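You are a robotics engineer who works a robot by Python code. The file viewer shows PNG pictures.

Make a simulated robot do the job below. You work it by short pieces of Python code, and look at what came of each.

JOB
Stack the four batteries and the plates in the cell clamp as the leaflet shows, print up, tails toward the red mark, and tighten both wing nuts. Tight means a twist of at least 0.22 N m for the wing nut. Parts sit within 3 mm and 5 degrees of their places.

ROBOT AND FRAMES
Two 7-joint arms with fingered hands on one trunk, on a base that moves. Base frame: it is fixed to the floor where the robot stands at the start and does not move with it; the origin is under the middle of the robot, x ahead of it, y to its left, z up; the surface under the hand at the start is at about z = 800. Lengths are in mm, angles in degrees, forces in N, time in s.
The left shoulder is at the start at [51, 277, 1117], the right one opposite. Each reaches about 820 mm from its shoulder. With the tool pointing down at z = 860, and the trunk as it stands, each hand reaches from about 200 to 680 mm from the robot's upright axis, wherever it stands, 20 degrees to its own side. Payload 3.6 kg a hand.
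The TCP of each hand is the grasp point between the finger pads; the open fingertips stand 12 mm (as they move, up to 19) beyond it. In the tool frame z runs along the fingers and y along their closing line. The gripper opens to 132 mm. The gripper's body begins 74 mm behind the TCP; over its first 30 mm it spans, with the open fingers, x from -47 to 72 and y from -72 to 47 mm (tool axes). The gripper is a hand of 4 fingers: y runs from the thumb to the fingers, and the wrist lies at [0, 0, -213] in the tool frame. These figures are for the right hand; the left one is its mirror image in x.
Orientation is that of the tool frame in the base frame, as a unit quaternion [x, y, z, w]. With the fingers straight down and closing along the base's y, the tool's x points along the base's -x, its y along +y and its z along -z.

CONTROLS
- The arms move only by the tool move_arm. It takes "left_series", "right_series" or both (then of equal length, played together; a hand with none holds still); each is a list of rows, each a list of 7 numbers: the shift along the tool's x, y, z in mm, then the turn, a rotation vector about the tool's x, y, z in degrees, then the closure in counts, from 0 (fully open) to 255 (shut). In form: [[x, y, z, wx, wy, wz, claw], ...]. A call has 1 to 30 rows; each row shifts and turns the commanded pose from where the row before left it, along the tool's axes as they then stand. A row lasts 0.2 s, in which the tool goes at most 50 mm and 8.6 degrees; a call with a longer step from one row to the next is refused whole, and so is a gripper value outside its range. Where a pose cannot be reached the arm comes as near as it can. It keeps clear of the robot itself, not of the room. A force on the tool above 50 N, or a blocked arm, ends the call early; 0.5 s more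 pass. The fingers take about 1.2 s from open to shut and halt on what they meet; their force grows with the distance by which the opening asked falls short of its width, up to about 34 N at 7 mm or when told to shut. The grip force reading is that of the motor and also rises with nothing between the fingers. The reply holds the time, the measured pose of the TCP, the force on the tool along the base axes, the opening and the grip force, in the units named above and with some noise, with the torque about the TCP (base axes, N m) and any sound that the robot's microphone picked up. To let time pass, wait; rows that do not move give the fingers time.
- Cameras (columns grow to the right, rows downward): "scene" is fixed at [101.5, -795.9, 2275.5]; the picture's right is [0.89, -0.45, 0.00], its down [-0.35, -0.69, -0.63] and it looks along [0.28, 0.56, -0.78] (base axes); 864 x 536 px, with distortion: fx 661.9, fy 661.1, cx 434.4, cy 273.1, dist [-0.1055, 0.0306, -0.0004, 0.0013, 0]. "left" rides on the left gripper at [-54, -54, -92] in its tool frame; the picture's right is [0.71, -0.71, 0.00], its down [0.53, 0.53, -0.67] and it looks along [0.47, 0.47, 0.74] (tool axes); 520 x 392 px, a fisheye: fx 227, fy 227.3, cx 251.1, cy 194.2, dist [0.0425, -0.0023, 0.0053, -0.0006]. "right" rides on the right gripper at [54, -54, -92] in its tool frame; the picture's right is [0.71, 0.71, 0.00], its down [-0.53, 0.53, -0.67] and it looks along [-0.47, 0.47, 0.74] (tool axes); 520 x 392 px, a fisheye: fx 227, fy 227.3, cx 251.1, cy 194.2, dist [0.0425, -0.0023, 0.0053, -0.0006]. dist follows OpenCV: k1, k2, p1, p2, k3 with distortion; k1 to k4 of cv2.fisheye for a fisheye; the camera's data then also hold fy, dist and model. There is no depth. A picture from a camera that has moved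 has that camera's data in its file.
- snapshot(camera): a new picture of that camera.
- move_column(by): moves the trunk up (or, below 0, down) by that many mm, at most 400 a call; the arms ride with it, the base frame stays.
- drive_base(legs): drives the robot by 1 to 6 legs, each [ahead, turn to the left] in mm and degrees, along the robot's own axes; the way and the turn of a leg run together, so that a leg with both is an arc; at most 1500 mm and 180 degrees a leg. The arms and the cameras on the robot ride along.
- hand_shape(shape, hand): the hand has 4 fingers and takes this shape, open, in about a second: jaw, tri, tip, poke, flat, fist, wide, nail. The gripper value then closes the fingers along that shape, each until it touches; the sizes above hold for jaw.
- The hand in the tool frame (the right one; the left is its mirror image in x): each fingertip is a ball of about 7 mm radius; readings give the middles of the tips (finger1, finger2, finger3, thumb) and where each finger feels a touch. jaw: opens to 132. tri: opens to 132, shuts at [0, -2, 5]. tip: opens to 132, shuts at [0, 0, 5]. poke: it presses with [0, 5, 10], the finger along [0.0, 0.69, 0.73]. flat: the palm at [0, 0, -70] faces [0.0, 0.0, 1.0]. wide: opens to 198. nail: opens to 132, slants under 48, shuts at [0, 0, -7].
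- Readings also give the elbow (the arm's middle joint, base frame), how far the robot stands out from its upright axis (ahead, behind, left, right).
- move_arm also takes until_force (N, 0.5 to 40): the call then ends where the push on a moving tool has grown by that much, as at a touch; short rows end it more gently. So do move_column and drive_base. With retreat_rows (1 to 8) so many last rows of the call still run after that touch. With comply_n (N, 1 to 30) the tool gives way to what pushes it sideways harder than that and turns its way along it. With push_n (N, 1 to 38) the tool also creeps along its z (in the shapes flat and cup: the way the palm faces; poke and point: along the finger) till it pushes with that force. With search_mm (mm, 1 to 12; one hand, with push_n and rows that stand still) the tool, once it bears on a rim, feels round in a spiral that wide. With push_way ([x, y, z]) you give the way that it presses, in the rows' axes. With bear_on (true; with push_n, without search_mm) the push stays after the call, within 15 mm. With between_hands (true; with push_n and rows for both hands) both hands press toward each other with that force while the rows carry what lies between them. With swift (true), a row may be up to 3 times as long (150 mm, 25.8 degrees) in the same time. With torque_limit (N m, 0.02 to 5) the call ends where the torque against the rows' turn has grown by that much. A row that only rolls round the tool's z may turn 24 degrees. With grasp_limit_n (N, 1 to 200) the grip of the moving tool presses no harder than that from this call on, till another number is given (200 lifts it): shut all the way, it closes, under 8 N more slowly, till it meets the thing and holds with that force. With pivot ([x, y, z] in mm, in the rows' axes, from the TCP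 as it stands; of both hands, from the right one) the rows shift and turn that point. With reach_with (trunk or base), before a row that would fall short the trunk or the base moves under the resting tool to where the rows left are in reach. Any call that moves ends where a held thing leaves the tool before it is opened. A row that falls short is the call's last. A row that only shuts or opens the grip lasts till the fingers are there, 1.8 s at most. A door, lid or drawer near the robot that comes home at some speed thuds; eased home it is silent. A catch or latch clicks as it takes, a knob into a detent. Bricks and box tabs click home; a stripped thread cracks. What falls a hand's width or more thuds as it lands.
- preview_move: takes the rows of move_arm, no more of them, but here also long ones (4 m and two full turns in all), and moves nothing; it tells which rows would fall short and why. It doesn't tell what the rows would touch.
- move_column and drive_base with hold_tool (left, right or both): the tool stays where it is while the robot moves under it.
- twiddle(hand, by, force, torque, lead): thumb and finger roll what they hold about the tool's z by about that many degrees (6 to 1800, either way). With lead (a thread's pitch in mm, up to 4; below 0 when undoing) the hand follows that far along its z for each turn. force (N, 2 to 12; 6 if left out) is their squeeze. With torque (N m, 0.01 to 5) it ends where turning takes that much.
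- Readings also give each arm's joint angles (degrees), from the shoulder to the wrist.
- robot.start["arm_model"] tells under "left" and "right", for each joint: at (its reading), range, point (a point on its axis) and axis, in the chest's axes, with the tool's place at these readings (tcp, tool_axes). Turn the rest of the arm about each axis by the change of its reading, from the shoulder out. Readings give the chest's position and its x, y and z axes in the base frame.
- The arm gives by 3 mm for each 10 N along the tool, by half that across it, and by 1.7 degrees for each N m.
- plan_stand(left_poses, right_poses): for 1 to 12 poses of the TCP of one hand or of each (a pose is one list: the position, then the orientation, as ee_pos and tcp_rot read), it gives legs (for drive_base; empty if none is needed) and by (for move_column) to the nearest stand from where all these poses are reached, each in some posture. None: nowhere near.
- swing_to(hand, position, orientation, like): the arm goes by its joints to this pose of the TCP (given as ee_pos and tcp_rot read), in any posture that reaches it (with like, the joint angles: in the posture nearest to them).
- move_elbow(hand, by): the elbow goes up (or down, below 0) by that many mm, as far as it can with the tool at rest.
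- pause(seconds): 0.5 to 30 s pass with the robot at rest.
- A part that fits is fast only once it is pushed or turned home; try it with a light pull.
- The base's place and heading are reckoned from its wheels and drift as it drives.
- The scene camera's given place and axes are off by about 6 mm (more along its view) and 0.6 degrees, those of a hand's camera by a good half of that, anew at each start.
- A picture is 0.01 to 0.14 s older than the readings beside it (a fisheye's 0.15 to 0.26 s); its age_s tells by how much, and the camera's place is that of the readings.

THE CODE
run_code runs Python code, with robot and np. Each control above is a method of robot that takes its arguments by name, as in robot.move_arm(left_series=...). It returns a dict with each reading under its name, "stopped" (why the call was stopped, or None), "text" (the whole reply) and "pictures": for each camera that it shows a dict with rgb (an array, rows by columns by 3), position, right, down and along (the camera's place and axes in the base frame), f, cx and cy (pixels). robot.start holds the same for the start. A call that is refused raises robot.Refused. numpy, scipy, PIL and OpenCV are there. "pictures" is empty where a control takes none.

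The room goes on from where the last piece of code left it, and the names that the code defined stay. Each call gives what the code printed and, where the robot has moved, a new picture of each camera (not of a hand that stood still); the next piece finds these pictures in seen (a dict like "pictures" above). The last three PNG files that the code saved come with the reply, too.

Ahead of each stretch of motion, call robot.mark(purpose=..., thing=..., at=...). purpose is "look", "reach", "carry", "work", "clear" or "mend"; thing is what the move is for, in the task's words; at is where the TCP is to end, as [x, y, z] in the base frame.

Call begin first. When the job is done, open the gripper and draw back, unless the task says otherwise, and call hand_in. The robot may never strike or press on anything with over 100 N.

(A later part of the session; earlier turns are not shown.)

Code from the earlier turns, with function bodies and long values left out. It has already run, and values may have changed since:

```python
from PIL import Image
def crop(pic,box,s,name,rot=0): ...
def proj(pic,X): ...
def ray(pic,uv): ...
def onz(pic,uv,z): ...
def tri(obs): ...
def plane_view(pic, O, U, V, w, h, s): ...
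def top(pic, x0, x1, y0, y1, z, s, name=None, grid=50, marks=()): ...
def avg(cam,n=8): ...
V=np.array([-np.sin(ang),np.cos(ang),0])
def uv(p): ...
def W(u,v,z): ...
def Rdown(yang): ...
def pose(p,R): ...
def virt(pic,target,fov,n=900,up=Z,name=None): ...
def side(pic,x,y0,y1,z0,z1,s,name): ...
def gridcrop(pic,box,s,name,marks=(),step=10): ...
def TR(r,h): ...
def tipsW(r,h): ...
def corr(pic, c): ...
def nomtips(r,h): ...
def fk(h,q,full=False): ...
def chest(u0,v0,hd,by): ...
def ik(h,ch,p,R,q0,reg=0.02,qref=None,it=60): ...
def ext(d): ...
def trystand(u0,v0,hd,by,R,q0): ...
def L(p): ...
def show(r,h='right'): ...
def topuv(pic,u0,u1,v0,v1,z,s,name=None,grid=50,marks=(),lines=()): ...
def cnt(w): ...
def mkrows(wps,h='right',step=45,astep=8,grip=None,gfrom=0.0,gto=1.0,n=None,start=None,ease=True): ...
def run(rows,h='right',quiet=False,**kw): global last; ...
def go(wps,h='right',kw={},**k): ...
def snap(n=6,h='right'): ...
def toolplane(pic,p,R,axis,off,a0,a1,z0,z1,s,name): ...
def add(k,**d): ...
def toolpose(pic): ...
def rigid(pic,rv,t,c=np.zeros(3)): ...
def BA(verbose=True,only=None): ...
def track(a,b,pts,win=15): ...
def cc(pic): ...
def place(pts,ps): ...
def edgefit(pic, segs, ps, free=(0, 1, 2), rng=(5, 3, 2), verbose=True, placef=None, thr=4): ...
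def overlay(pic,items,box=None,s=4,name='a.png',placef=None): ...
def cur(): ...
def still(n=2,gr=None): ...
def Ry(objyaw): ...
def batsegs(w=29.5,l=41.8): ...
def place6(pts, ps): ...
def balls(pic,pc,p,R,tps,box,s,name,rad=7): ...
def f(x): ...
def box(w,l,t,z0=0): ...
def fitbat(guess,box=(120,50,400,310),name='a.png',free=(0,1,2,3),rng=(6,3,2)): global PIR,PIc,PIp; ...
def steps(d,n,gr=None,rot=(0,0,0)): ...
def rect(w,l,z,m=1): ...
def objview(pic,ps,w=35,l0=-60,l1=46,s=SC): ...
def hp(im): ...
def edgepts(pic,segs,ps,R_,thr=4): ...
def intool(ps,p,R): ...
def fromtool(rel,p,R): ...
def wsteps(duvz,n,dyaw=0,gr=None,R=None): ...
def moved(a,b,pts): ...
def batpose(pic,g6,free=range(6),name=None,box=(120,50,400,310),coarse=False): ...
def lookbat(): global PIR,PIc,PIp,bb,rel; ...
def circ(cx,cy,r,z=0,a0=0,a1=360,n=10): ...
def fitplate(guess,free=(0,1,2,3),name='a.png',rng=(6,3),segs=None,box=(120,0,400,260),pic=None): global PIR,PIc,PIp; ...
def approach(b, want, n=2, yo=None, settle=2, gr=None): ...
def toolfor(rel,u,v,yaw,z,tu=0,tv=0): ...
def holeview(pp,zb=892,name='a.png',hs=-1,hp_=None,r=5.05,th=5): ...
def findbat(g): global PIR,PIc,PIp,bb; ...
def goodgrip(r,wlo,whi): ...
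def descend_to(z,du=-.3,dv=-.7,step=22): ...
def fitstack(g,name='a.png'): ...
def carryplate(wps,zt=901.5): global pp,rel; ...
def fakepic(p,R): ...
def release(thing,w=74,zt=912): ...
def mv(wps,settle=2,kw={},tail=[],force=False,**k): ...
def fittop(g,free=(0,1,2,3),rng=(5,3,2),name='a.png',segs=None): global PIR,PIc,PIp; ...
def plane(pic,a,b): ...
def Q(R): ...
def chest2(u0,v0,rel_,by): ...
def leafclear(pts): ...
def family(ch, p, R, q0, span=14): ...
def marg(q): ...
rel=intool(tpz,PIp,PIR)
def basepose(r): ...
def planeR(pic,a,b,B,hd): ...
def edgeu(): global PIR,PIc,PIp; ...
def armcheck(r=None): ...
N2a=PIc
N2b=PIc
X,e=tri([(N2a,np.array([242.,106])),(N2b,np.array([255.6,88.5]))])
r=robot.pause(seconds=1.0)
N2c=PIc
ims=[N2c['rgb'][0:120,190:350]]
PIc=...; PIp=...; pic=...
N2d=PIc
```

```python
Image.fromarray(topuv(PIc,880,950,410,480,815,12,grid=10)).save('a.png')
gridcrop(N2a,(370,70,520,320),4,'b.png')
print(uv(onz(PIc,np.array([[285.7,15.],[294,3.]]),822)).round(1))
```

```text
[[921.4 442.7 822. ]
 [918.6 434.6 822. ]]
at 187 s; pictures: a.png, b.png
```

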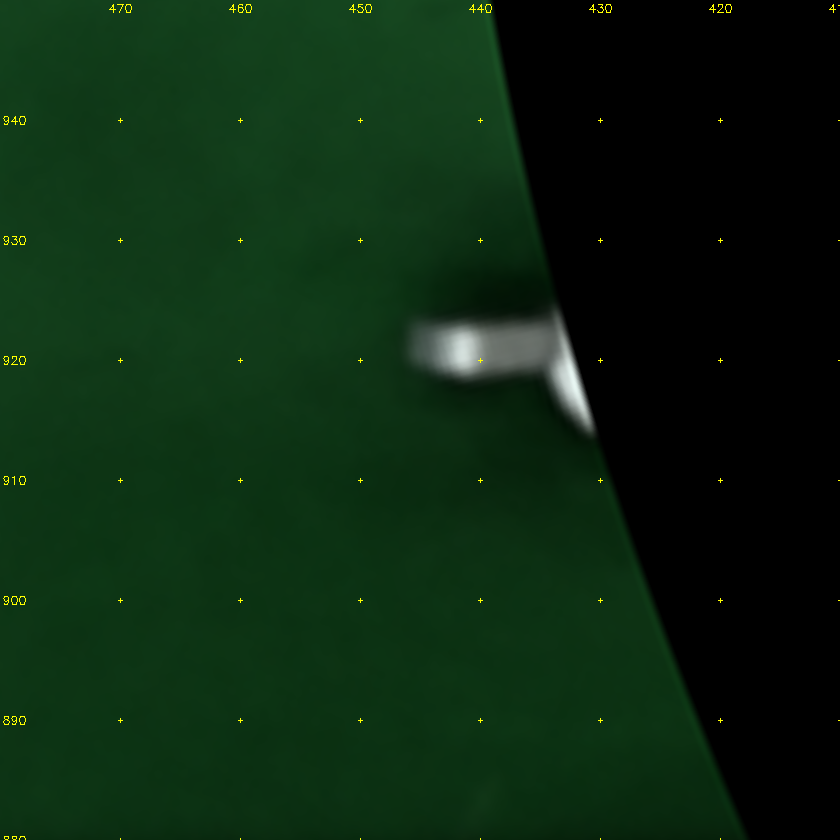

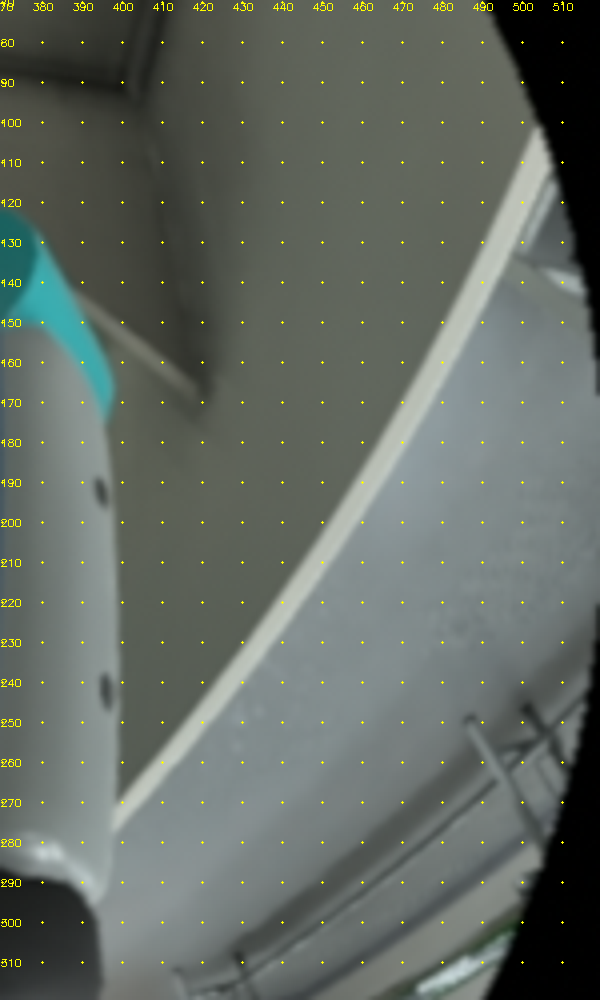

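```python
print('leaflet top',uv(onz(N2a,np.array([[500,108],[470,168],[440,216],[400,269]]),1065)).round(0))
mv([(W(924,470,872),Rdown(160)),(W(921.5,425.5,852),Rdown(154.4+1.5))],step=35,settle=3);armcheck()
pic,_,_=snap(8);PIc=cc(pic);PIp,PIR=toolpose(pic);N2e=PIc
gridcrop(PIc,(195,85,295,195),9,'a.png')
```

```text
leaflet top [[ 833.  419. 1065.]
 [ 833.  445. 1065.]
 [ 832.  472. 1065.]
 [ 830.  519. 1065.]]
t 188.7 stop: None | uvz [923.7 426.  853.9] yaw 156.08 zax [ 0.001  0.004 -1.   ] F [-0.3  0.5 -1.3] M [-0.    0.02  0.02] w 44.2 gf 0.1
   q [1.8, 94.6, -81.8, 77.5, 150.4, -19.6, -106.2] elbow [ 812.  372. 1332.] tips [[29.5, -0.3, 4.6], [-0.3, 29.6, 4.9], [-28.4, -0.3, 5.2], [0.6, -29.2, 5.1]] {}
   >> ["right joints allow a turn about the tool's z of: [280.0, -80.0]"]
   cam-derived [924.3 425.5 853.2] 155.96
q [   1.8   94.6  -81.8   77.5  150.4  -19.6 -106.2] elbow [ 813.  374. 1331.] leaflet clearance 90 chest z 1332.6
at 189 s; pictures: scene, right, a.png
```

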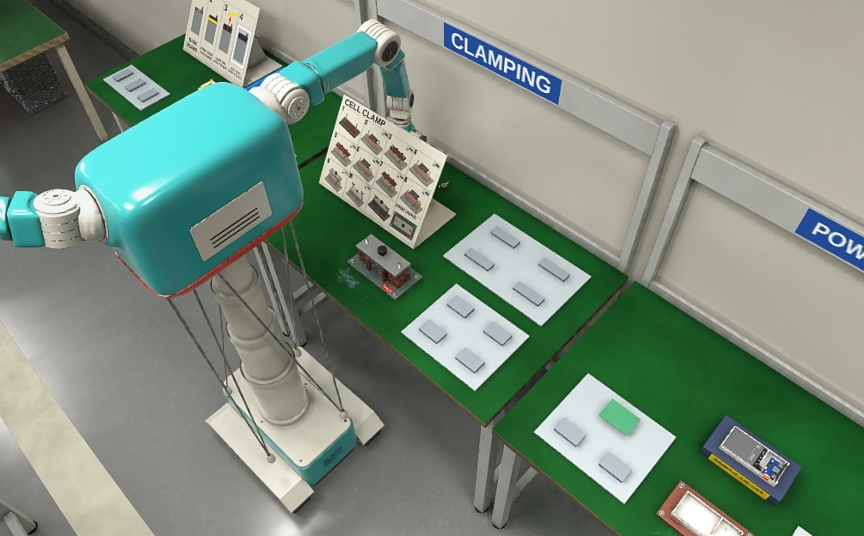

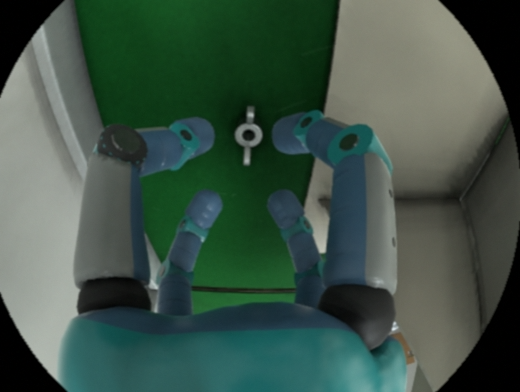

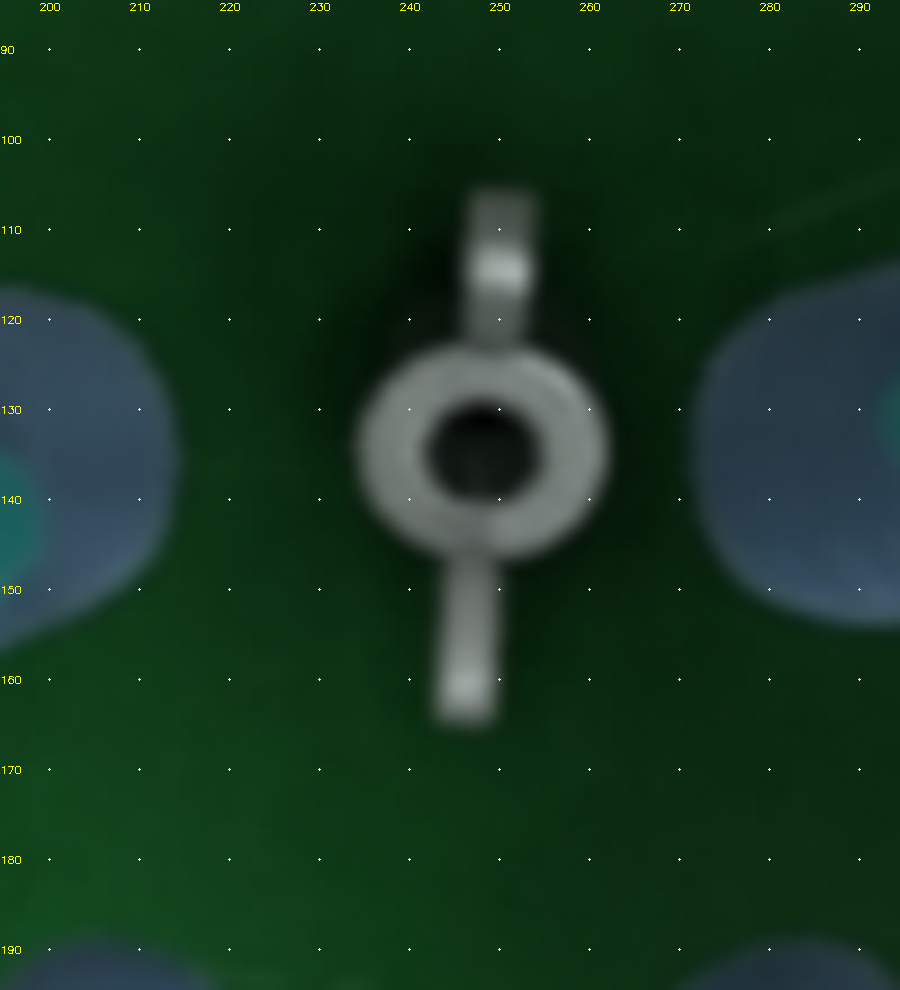

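```python
for a,b in (((292,3.3),(247.5,146.8)),((285.7,15),(246.3,160.5))):
    X,e=tri([(N2d,np.array(a,float)),(N2e,np.array(b,float))]);print(uv(X).round(1),e)
pic,_,_=snap(24);Pn=cc(pic)
def gam(pic,g=.45,k=1.):
    p=dict(pic);p['rgb']=(255*np.clip(k*pic['rgb']/255.,0,1)**g).astype(np.uint8);return p
x=Pn['rgb'][95:175,218:278].astype(float);y=np.clip(np.stack([x[...,0],x[...,0],x[...,2]],-1)*7,0,255).astype(np.uint8)
Image.fromarray(np.hstack([y,gam(Pn)['rgb'][95:175,218:278]])).resize((1440,960),Image.BICUBIC).save('a.png')
HUB=circ(0,0,8.4,0,-55,55,6)+circ(0,0,8.4,0,125,235,6)+circ(0,0,4,0,n=10)
for z in (812,815,818): 
    x=edgefit(PIc,HUB,[921,424,0,z,0,0],free=(0,1),placef=place6,rng=(4,2))
```

```text
[920.5 433.6 813.3] [array([-3.3, -1.5]), array([3.2, 0.8])]
[921.9 442.1 816.5] [array([-2. , -0.9]), array([1.9, 0.4])]
fit [922.18 425.05   0.   812.     0.     0.  ] n 44 / 44 med 0.38 [-0.6, -0.6, -0.9, -0.9, -0.9, -0.7, -0.4, -0.3, -0.3, -0.4, -0.3, -0.4, -0.6, -0.5, -0.1, -0.3, -0.3, -0.1, -0.0, -0.4, -0.3, -0.5]
fit [922.33 423.51   0.   815.     0.     0.  ] n 44 / 44 med 0.23 [-0.2, -0.1, -0.4, -0.3, -0.4, -0.3, -0.2, -0.2, -0.2, -0.3, -0.3, -0.3, -0.2, -0.2, -0.0, -0.3, -0.3, -0.2, -0.0, -0.3, -0.2, -0.2]
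fit [922.35 421.97   0.   818.     0.     0.  ] n 44 / 44 med 0.07 [0.1, 0.2, -0.1, 0.0, -0.1, -0.0, 0.1, 0.1, 0.1, -0.0, 0.0, 0.0, 0.0, -0.1, 0.1, -0.1, -0.2, -0.1, 0.1, -0.1, -0.0, -0.0]
at 189 s; pictures: a.png
```

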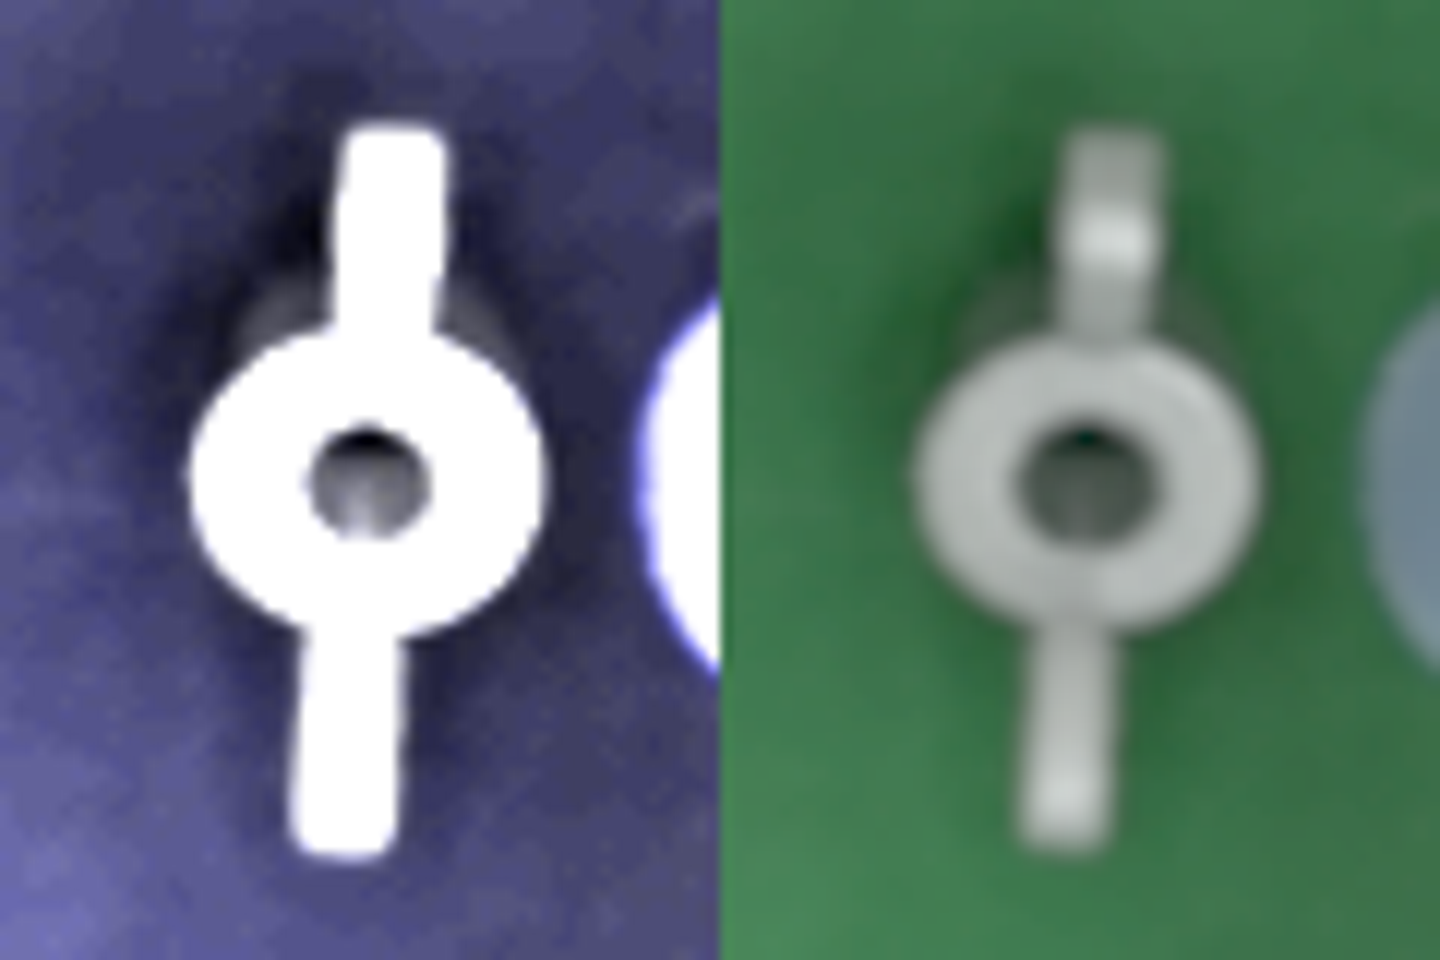

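```python
HUB=circ(0,0,8.65,0,-55,55,6)+circ(0,0,8.65,0,125,235,6)+circ(0,0,4.1,0,n=10)
WNG=[((s*2.05,10,2),(s*2.05,17,4)) for s in (1,-1)]+[((s*2.05,-11,2),(s*2.05,-18,3)) for s in (1,-1)]
def fitnut(g,free=(0,1,2),rng=(4,2,1.6),name='a.png',segs=None,box=(195,95,295,215),pic=None):
    global PIc,PIp,PIR
    if pic is None: pic,_,_=snap(8)
    PIc=cc(pic);PIp,PIR=toolpose(pic);segs=segs or HUB+WNG
    if g is None: g=fromtool(rel,PIp,PIR)
    b=edgefit(PIc,HUB,g,free=(0,1),placef=place6,rng=rng[:1],verbose=False)
    b=edgefit(PIc,segs,b,free=free,placef=place6,rng=rng[1:])
    overlay(gam(PIc,.7),[(segs,b)],box,8,name,place6)
    print('in tool',intool(b,PIp,PIR)[0].round(2),'tcp',uv(PIp).round(1),'rel yaw',round((np.degrees(np.arctan2(PIR[1,1],PIR[0,1]))-199.4-b[2]+180)%360-180,1));return b
nt=fitnut(np.array([922.3,424,-3,814,0,0]),rng=(3,3,2))
print('tool axis px',proj(PIc,[PIp+PIR@np.array([0,0,z]) for z in (0,5,12)]).round(1))
approach(nt,[-0.6,1.1,6.5],yo=-45);armcheck()
nt=fitnut(nt,free=(0,1,2,3))
```

```text
fit [922.35 424.05  -2.57 814.     0.     0.  ] n 56 / 56 med 0.1 [0.1, 0.1, -0.1, -0.0, -0.1, -0.1, 0.1, 0.1, 0.1, -0.0, -0.0, 0.0, -0.1, -0.1, 0.2, -0.2, -0.3, -0.1, -0.0, -0.2, -0.1, -0.0, 0.1, -0.2, -0.0, -0.0]
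in tool [ 2.58  0.34 39.24] tcp [924.3 425.5 853.2] rel yaw -40.9
tool axis px [[243.2 174.7]
 [243.4 168.7]
 [243.8 161.1]]
t 190.1 stop: None | uvz [920.4 424.4 820.9] yaw 152.01 zax [ 0.002 -0.002 -1.   ] F [-1.1  0.1 -0.1] M [0. 0. 0.] w 44.2 gf 0.0
   q [-2.0, 87.5, -76.0, 70.6, 143.1, -20.5, -97.6] elbow [ 811.  369. 1297.] tips [[29.5, -0.3, 4.6], [-0.3, 29.6, 4.9], [-28.4, -0.3, 5.2], [0.6, -29.2, 5.1]] {}
   >> ["right joints allow a turn about the tool's z of: [280.0, -90.0]"]
q [ -2.   87.5 -76.   70.6 143.1 -20.5 -97.6] elbow [ 810.  368. 1296.] leaflet clearance 83 chest z 1336.7
fit [922.16 424.3   -2.58 812.73   0.     0.  ] n 56 / 56 med 0.1 [0.3, -0.0, -0.1, 0.0, 0.1, 0.0, -0.0, 0.1, 0.0, 0.0, -0.1, 0.2, -0.1, -0.1, -0.1, -0.3, -0.2, -0.2, 0.0, -0.3, -0.2, -0.0, 0.2, -0.5, -0.0, -0.0]
in tool [-0.51  1.46  6.76] tcp [922.7 422.9 819.5] rel yaw -44.8
at 190 s; pictures: scene, right, a.png
```

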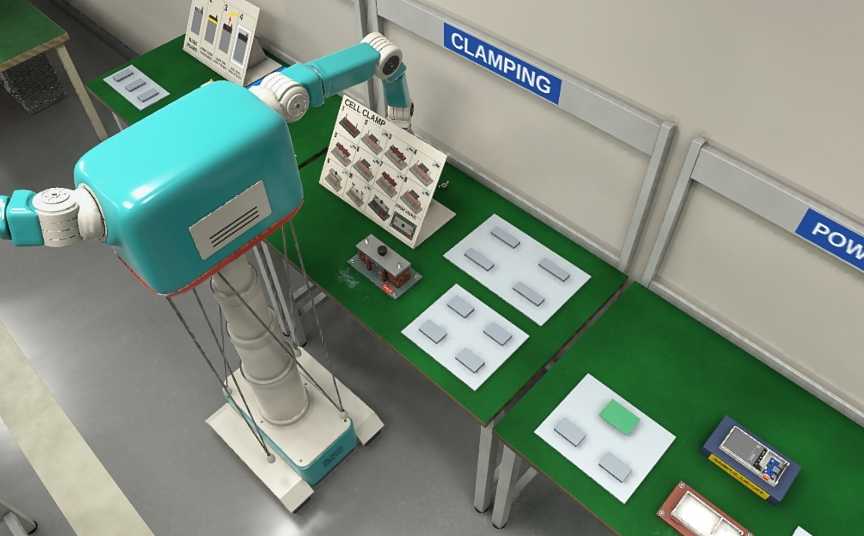

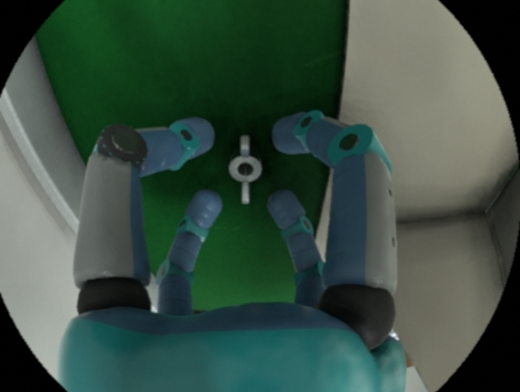

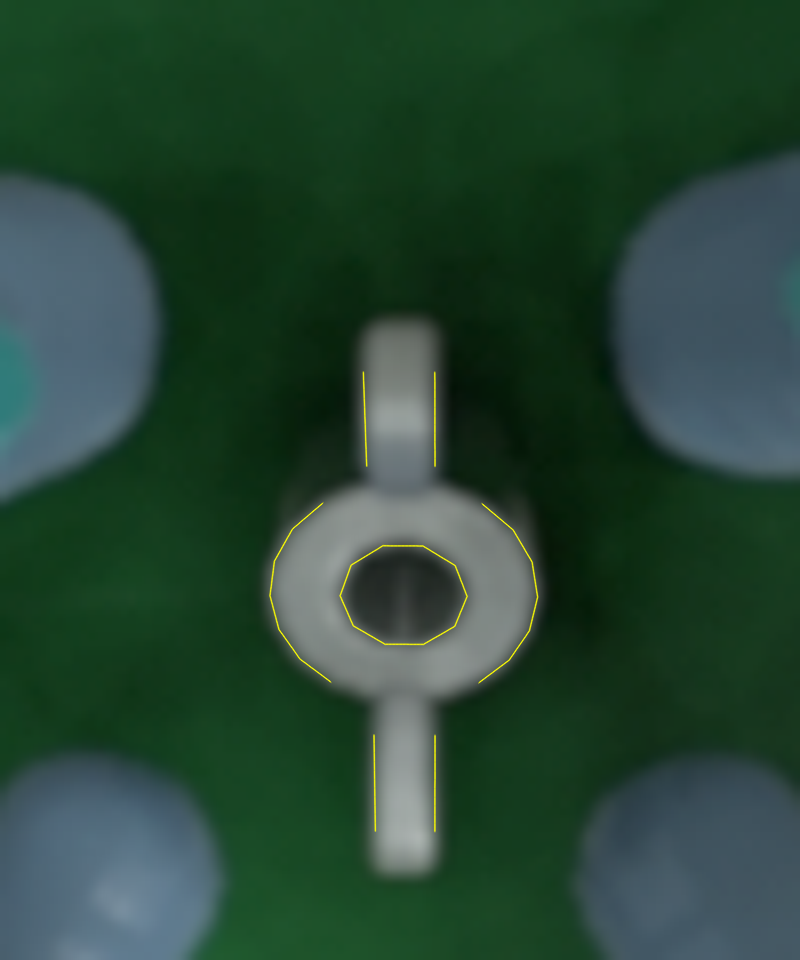

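```python
r=run(steps([0,0,8],6)+still(1),until_force=1.5)
nt=fitnut(nt,free=(0,1,2,3))
```

```text
t 192.1 stop: stopped in row 7 (right hand): the force on the tool changed by as much as was asked; the commanded pose now lies on the row's line, as far along as the tool got | uvz [921.2 423.8 812.6] yaw 152.01 zax [ 0.003 -0.005 -1.   ] F [-0.6 -0.2  1.8] M [-0.01  0.04  0.01] w 44.3 gf 0.0
   q [-4.1, 85.5, -72.3, 68.5, 139.6, -21.6, -95.8] elbow [ 810.  366. 1287.] tips [[29.5, -0.3, 4.6], [0.8, 27.6, 5.0], [-28.4, -0.3, 5.2], [0.6, -29.2, 5.1]] {'right_touch': [[28.5, 1.1, 13.3], [0.5, 27.5, 13.2], None, None]}
   >> ["right joints allow a turn about the tool's z of: [280.0, -90.0]", "stopped in row 7 (right hand): the force on the tool changed by as much as was asked; the commanded pose now lies on the row's line, as far along as the tool got"]
fit [920.14 423.72  -2.38 813.46   0.     0.  ] n 56 / 56 med 0.15 [0.1, -0.5, 0.3, 0.1, -0.0, -0.0, -0.1, -0.0, 0.1, 0.0, 0.0, 0.1, -0.2, 0.0, 0.1, -0.4, -0.4, -0.3, -0.2, -0.3, -0.2, -0.2, 0.1, -0.9, -0.2, 0.1]
in tool [-0.56  1.15 -1.85] tcp [920.5 422.5 811.6] rel yaw -45.1
at 192 s; pictures: scene, right, a.png
```

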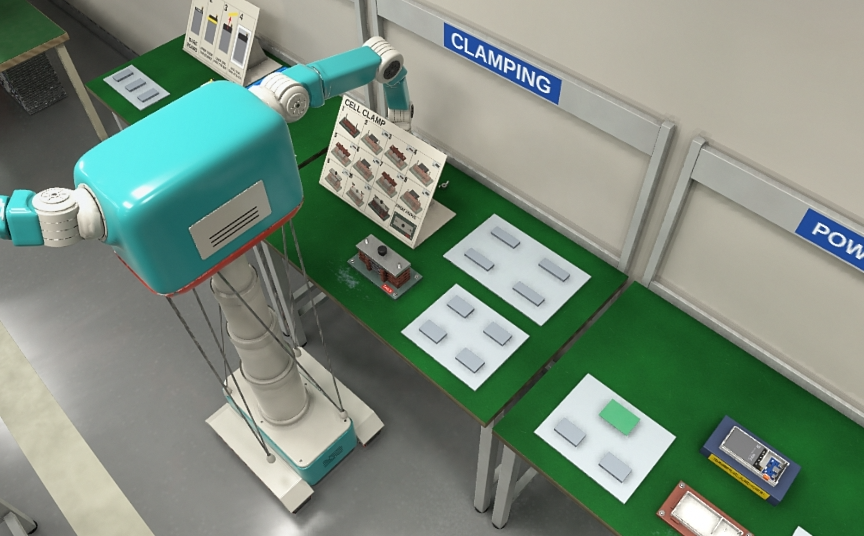

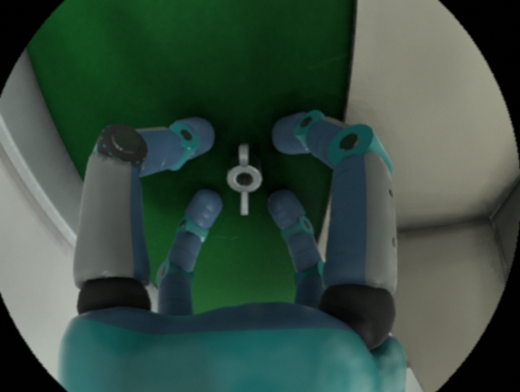

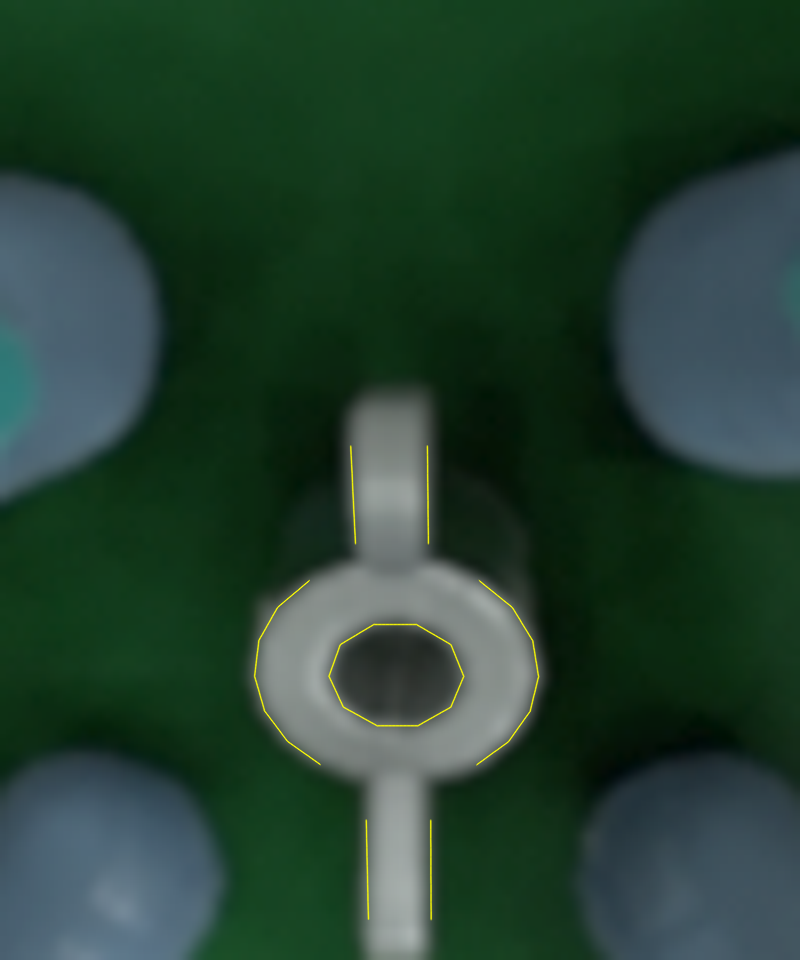

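```python
r=run(steps([0,0,-1.3],1)+still(1,255)+still(1,255),grasp_limit_n=10)
t=r.get('right_touch');ok=t and all(t) and 12<r['right_grip_width']<22;print(ok)
if ok:
    robot.mark(purpose='carry',thing='far wing nut',at=L(W(571.5,222,900)))
    run(steps([0,0,-7],1)+steps([0,0,-18],1)+still(2))
pic,_,_=snap(12);PIc=cc(pic);PIp,PIR=toolpose(pic);N2g=PIc
gridcrop(gam(PIc,.7),(195,115,295,235),8,'a.png')
```

```text
t 194.2 stop: None | uvz [922.5 424.3 813.5] yaw 151.85 zax [ 0.004 -0.001 -1.   ] F [-1.   0.6  1.4] M [ 0.06 -0.02  0.01] w 10.5 gf 7.1
   q [-4.2, 85.7, -72.2, 68.8, 139.6, -21.5, -95.7] elbow [ 808.  362. 1287.] tips [[12.0, 0.9, 5.4], [0.2, 13.8, 6.1], [-12.9, 0.2, 5.4], [0.0, -10.8, 5.0]] {'right_touch': [[7.6, 1.3, 4.2], [-1.7, 10.0, 6.9], [-9.4, 1.3, 5.6], [-0.3, -7.0, 6.0]]}
   >> ["right joints allow a turn about the tool's z of: [280.0, -90.0]"]
False
at 194 s; pictures: scene, right, a.png
```

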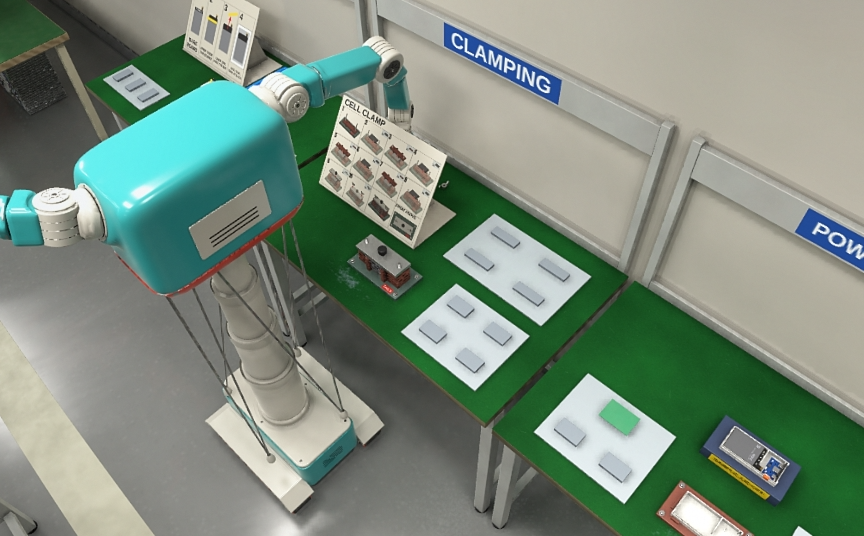

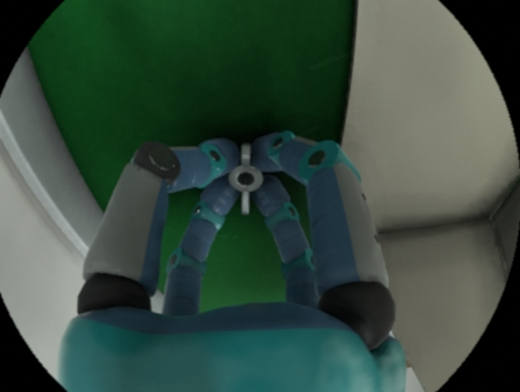

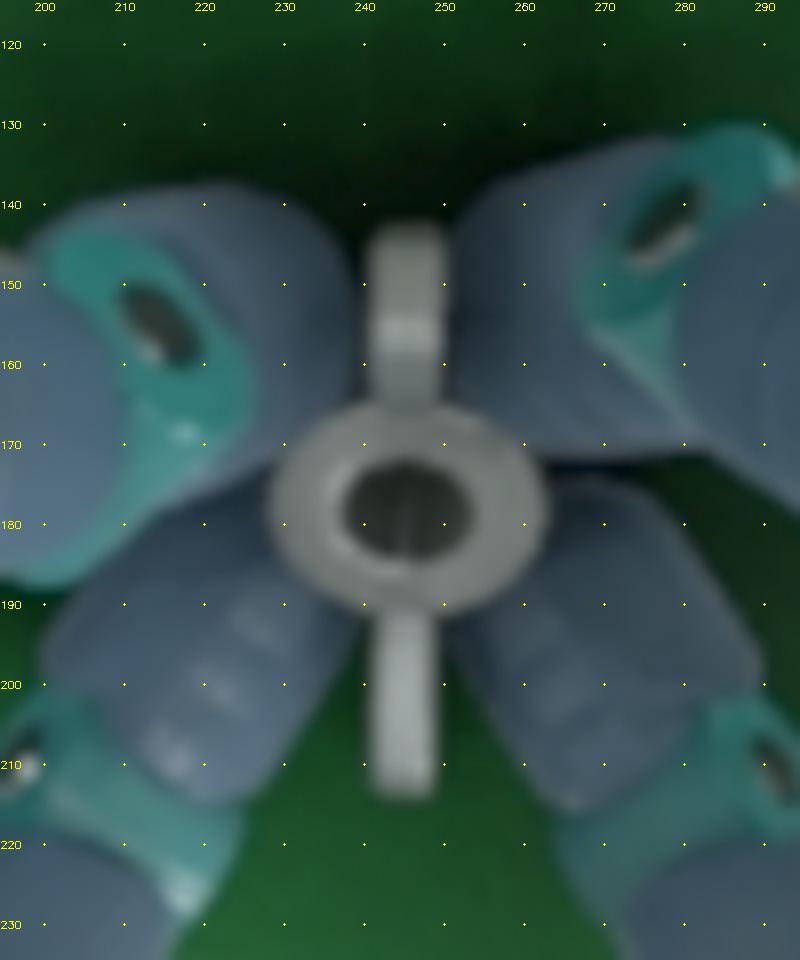

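```python
robot.mark(purpose='carry',thing='far wing nut',at=L(W(571.5,222,900)))
r=run(steps([0,0,-6],1)+steps([0,0,-18],1)+still(2))
nt=fitnut(np.array([921.5,424,-2.4,839,0,0]) if False else fromtool((np.array([-.3,1.2,-1.]),intool(nt,PIp,PIR)[1]),*cur()),segs=HUB+WNG,free=(0,1,2,3),box=(195,115,295,235));rel=intool(nt,PIp,PIR)
c0=cur()
wp=[(W(921,420,950),None),(W(915,405,1050),None)]
rows=mkrows(wp,start=c0,step=45);print(len(rows),robot.preview_move(right_series=rows)['text'][:300])
```

```text
t 195.2 stop: None | uvz [921.2 425.3 838. ] yaw 151.85 zax [ 0.004 -0.001 -1.   ] F [-0.2  0.6 -1.1] M [ 0.    0.01 -0.01] w 10.5 gf 7.4
   q [-5.3, 90.5, -71.6, 74.3, 139.4, -20.8, -94.3] elbow [ 813.  360. 1315.] tips [[12.0, 0.9, 5.4], [0.2, 13.8, 6.1], [-12.9, 0.2, 5.4], [0.0, -10.8, 5.0]] {'right_touch': [[8.6, 1.8, 4.8], [-0.1, 10.7, 6.8], [-8.0, 1.7, 5.7], [1.1, -6.5, 6.2]]}
   >> ["right joints allow a turn about the tool's z of: [280.0, -90.0]"]
fit [920.17 426.76  -7.27 837.39  -0.02   0.14] n 53 / 56 med 0.37 [1.1, 1.0, -0.1, -0.1, 0.5, 1.3, 1.0, 0.3, 0.1, 0.1, -0.6, 1.0, -0.5, -0.5, -0.3, -0.5, -0.4, -0.3, -0.2, -0.0, -0.1, -0.4, 0.8, -0.4, -0.3, 0.1]
in tool [-1.75  3.24  1.15] tcp [921.1 423.2 838.5] rel yaw -40.1
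6 every row is in reach
right fingertips at the last pose, as now bent (base frame): [[723.0, 676.0, 1044.0], [716.0, 693.0, 1043.0], [735.0, 698.0, 1044.0], [739.0, 682.0, 1044.0]]
at 195 s; pictures: scene, right, a.png
```

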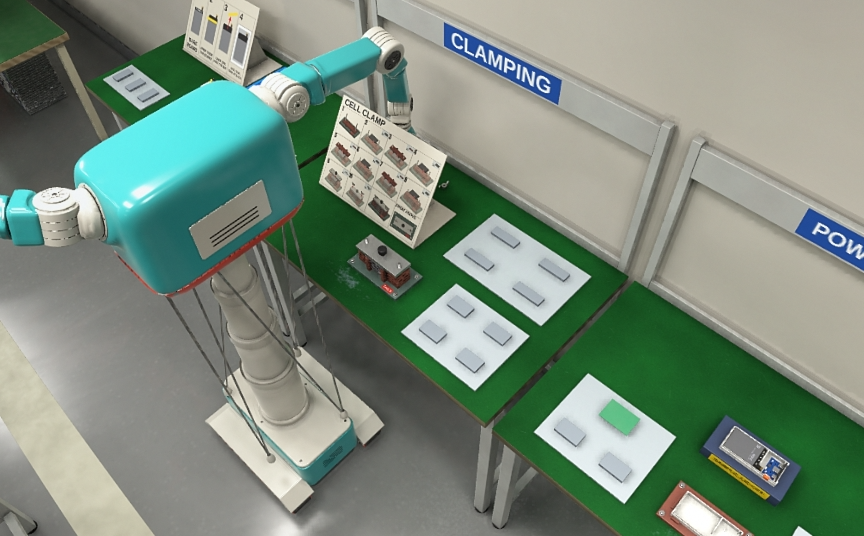

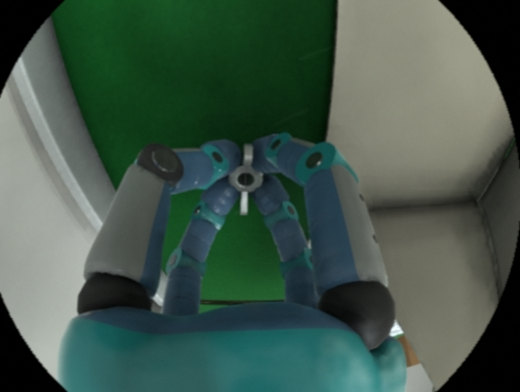

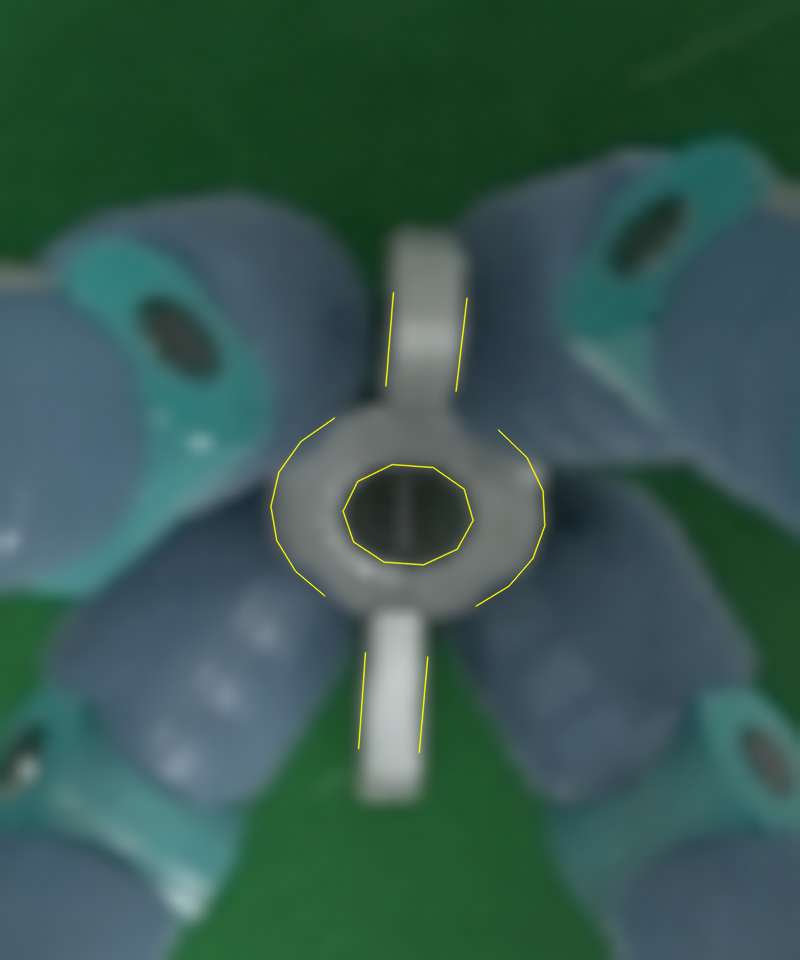

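```python
mv(wp,step=45,settle=0)
r=robot.move_column(by=60);last=r;show(r,'right')
c0=cur();Rb=Rdown(154.4)
wp=[(W(860,350,1125),None),(W(760,280,1110),Rb),(W(660,240,1030),Rb),(W(590,224,965),Rb),(W(571.5,222,950),Rb)]
rows=mkrows(wp+[(W(571.5,222,885),Rb)],start=c0,step=45);print(len(rows),robot.preview_move(right_series=rows)['text'][:400])
```

```text
t 196.9 stop: None | uvz [ 916.   405.9 1049.1] yaw 151.85 zax [ 0.002 -0.002 -1.   ] F [ 0.7  0.1 -0.1] M [-0.02 -0.02 -0.02] w 9.9 gf 7.4
   q [3.4, 127.8, -85.7, 101.7, 165.0, -26.9, -114.4] elbow [ 765.  366. 1504.] tips [[12.8, 0.0, 5.9], [-0.2, 13.1, 6.6], [-12.9, 0.2, 5.4], [0.0, -10.8, 5.0]] {'right_touch': [[8.2, -0.7, 5.2], [-1.1, 8.2, 6.2], [-8.1, -0.2, 5.6], [1.5, -6.5, 6.0]]}
   >> ["right joints allow a turn about the tool's z of: [280.0, -80.0]"]
   cam-derived [ 915.7  403.5 1048.7] 152.0
t 198.2 stop: None | uvz [ 914.2  404.9 1108.4] yaw 151.85 zax [ 0.002 -0.002 -1.   ] F [ 0.1 -0.6 -0.5] M [-0.   -0.01  0.  ] w 10.0 gf 7.1
   q [36.5, 129.1, -107.9, 101.4, 138.2, -32.4, -95.1] elbow [ 768.  319. 1553.] tips [[12.8, 0.0, 5.9], [-0.2, 13.1, 6.6], [-12.9, 0.2, 5.4], [-0.5, -11.9, 6.5]] {'right_touch': [[7.9, 0.0, 4.9], [-1.0, 9.4, 6.0], [-8.0, -1.0, 5.3], [0.9, -7.8, 7.2]]}
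13 every row is in reach
right fingertips at the last pose, as now bent (base frame): [[460.0, 389.0, 879.0], [453.0, 405.0, 879.0], [471.0, 411.0, 880.0], [476.0, 394.0, 879.0]]
at 198 s; pictures: scene, right, left
```

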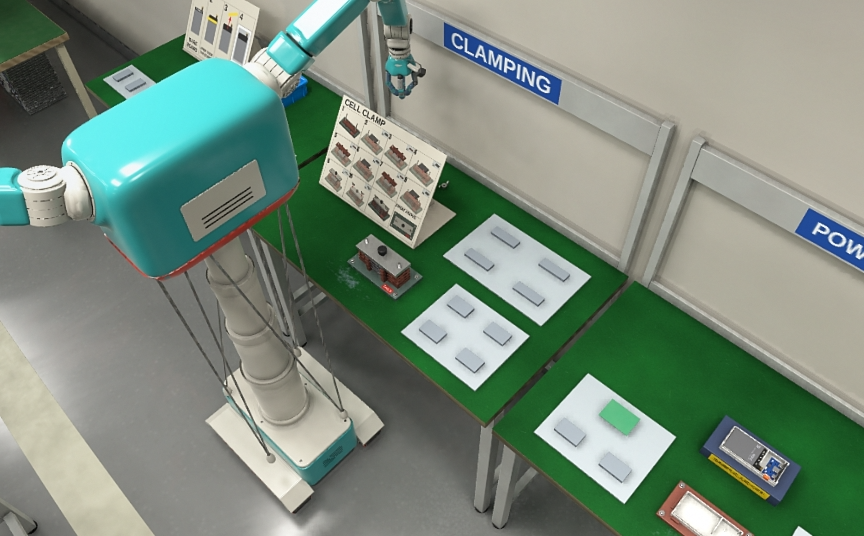

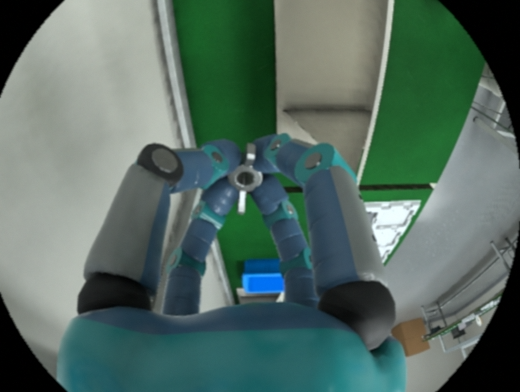

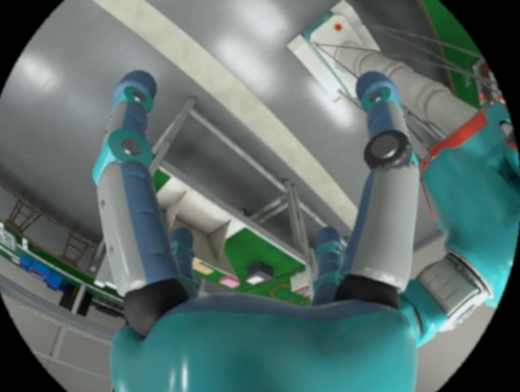

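```python
pic,_,_=snap(4);Pq=cc(pic)
n1,d1=plane(N2a,(501,108),(401,269));n2,d2=plane(Pq,(389.5,20),(374,130))
X=np.linalg.solve(np.array([n1,n2,V]),[d1,d2,430]);print('leaflet top',uv(X).round(0))
assert X[2]<1085
mv(wp,step=45,settle=3);armcheck()
pic,_,_=snap(8);PIc=cc(pic);PIp,PIR=toolpose(pic);B2a=PIc
gridcrop(PIc,(170,0,330,230),5,'a.png')
```

```text
leaflet top [ 823.  430. 1059.]
t 201.7 stop: None | uvz [570.9 222.  951.2] yaw 154.42 zax [ 0.004 -0.001 -1.   ] F [-0.9  0.2  0.1] M [-0.01 -0.03  0.01] w 10.6 gf 6.9
   q [-2.0, 75.7, -121.3, 135.7, 144.8, 67.3, -110.5] elbow [ 796.  344. 1301.] tips [[12.2, 0.5, 5.0], [-0.2, 13.1, 6.6], [-13.0, 0.3, 4.8], [-0.5, -11.9, 6.5]] {'right_touch': [[7.8, -0.2, 4.3], [-0.8, 7.9, 6.0], [-9.0, -0.8, 3.9], [1.0, -8.3, 5.7]]}
   >> ["right joints allow a turn about the tool's z of: [320.0, -70.0]"]
   cam-derived [570.6 222.1 949.9] 154.38
q [  -2.    75.7 -121.3  135.7  144.8   67.3 -110.5] elbow [ 795.  343. 1298.] leaflet clearance 197 chest z 1397.5
at 202 s; pictures: scene, right, a.png
```

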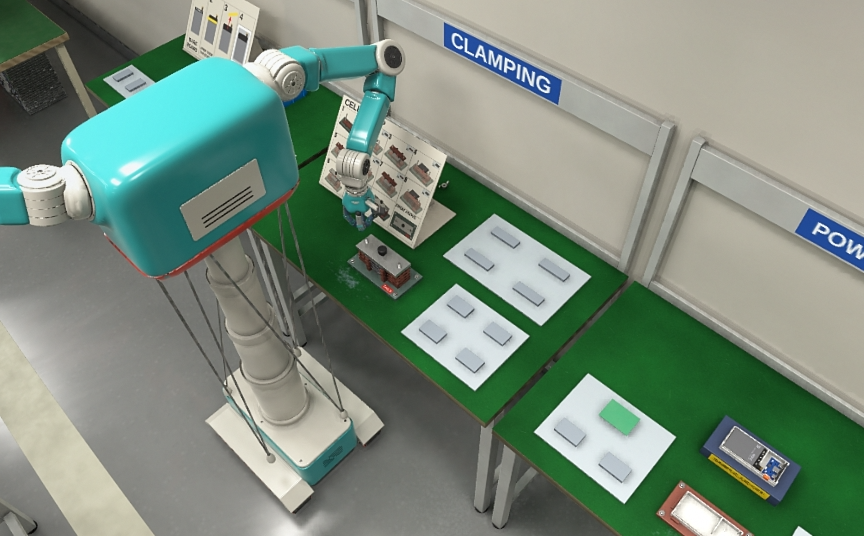

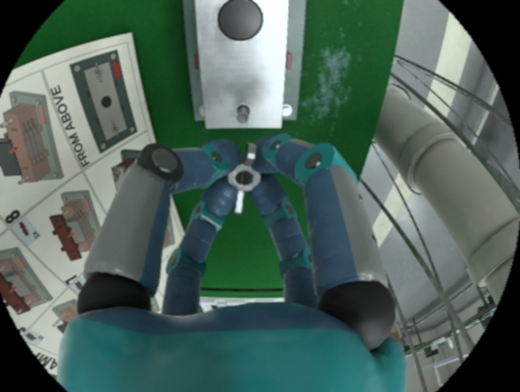

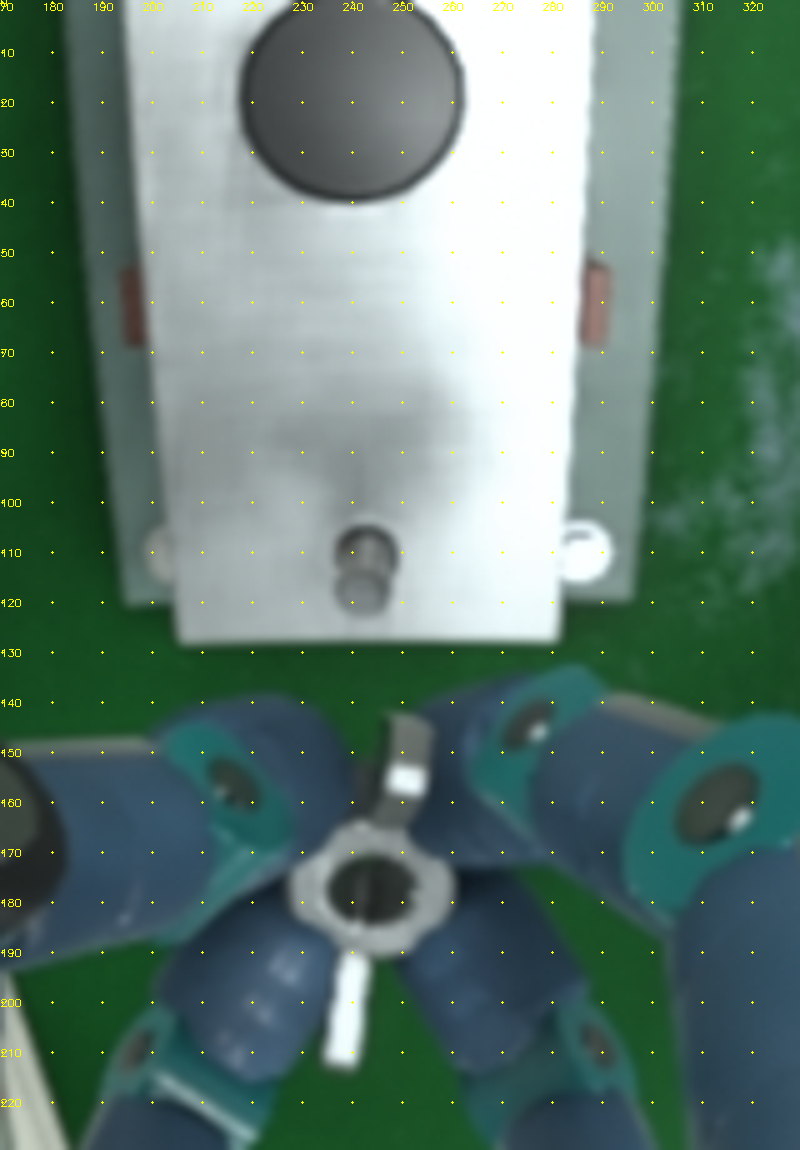

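```python
TE3=[((29.8,0,0),(29.8,77,0)),((-29.8,0,0),(-29.8,77,0)),((-26,80.3,0),(26,80.3,0))]
b=uv(onz(PIc,np.array([[242,118.2]]),890.3))[0];print('bolt',b.round(2))
x=edgefit(PIc,TE3,[b[0],b[1]-66.3,0,874.6,0,0],free=(0,1,2),placef=place6,rng=(5,3),verbose=False)
x=edgefit(PIc,TE3+circ(0,0,12.7,22,-20,200,12),x,free=(0,1,2,3),placef=place6,rng=(2,1.6))
print('hole',uv(place6([0,66.3,0],x)).round(2))
for dz in (14,15.7,17): print(dz,uv(onz(PIc,np.array([[242,118.2]]),x[3]+dz))[0].round(2))
overlay(PIc,[(TE3+circ(0,0,12.7,22)+circ(0,66.3,4.9)+circ(0,66.3,3,15.7),x)],(190,0,300,140),7,'a.png',place6)
def nutrel(px,z):
    v=ray(PIc,np.array([px],float))[0]@PIR;c=(np.asarray(PIc['position'])-PIp)@PIR;return c+v*(z-c[2])/v[2]
for z in (-2,0,1.5,3): print(z,nutrel([244,177.3],z).round(2))
```

```text
bolt [573.34 217.91 890.3 ]
fit [573.54 152.42   0.12 874.52   0.     0.  ] n 126 / 126 med 0.1 [-0.0, -0.0, 0.0, -0.1, -0.1, -0.0, 0.2, 0.1, 0.2, 0.1, -0.2, -0.1, -0.3, -0.3, -0.4]
hole [[573.4  218.72 874.52]]
14 [573.42 218.67 888.52]
15.7 [573.35 217.94 890.22]
17 [573.29 217.39 891.52]
-2 [ 0.27  0.37 -2.  ]
0 [-0.88  1.41  0.  ]
1.5 [-1.74  2.19  1.5 ]
3 [-2.6   2.97  3.  ]
at 202 s; pictures: a.png
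```

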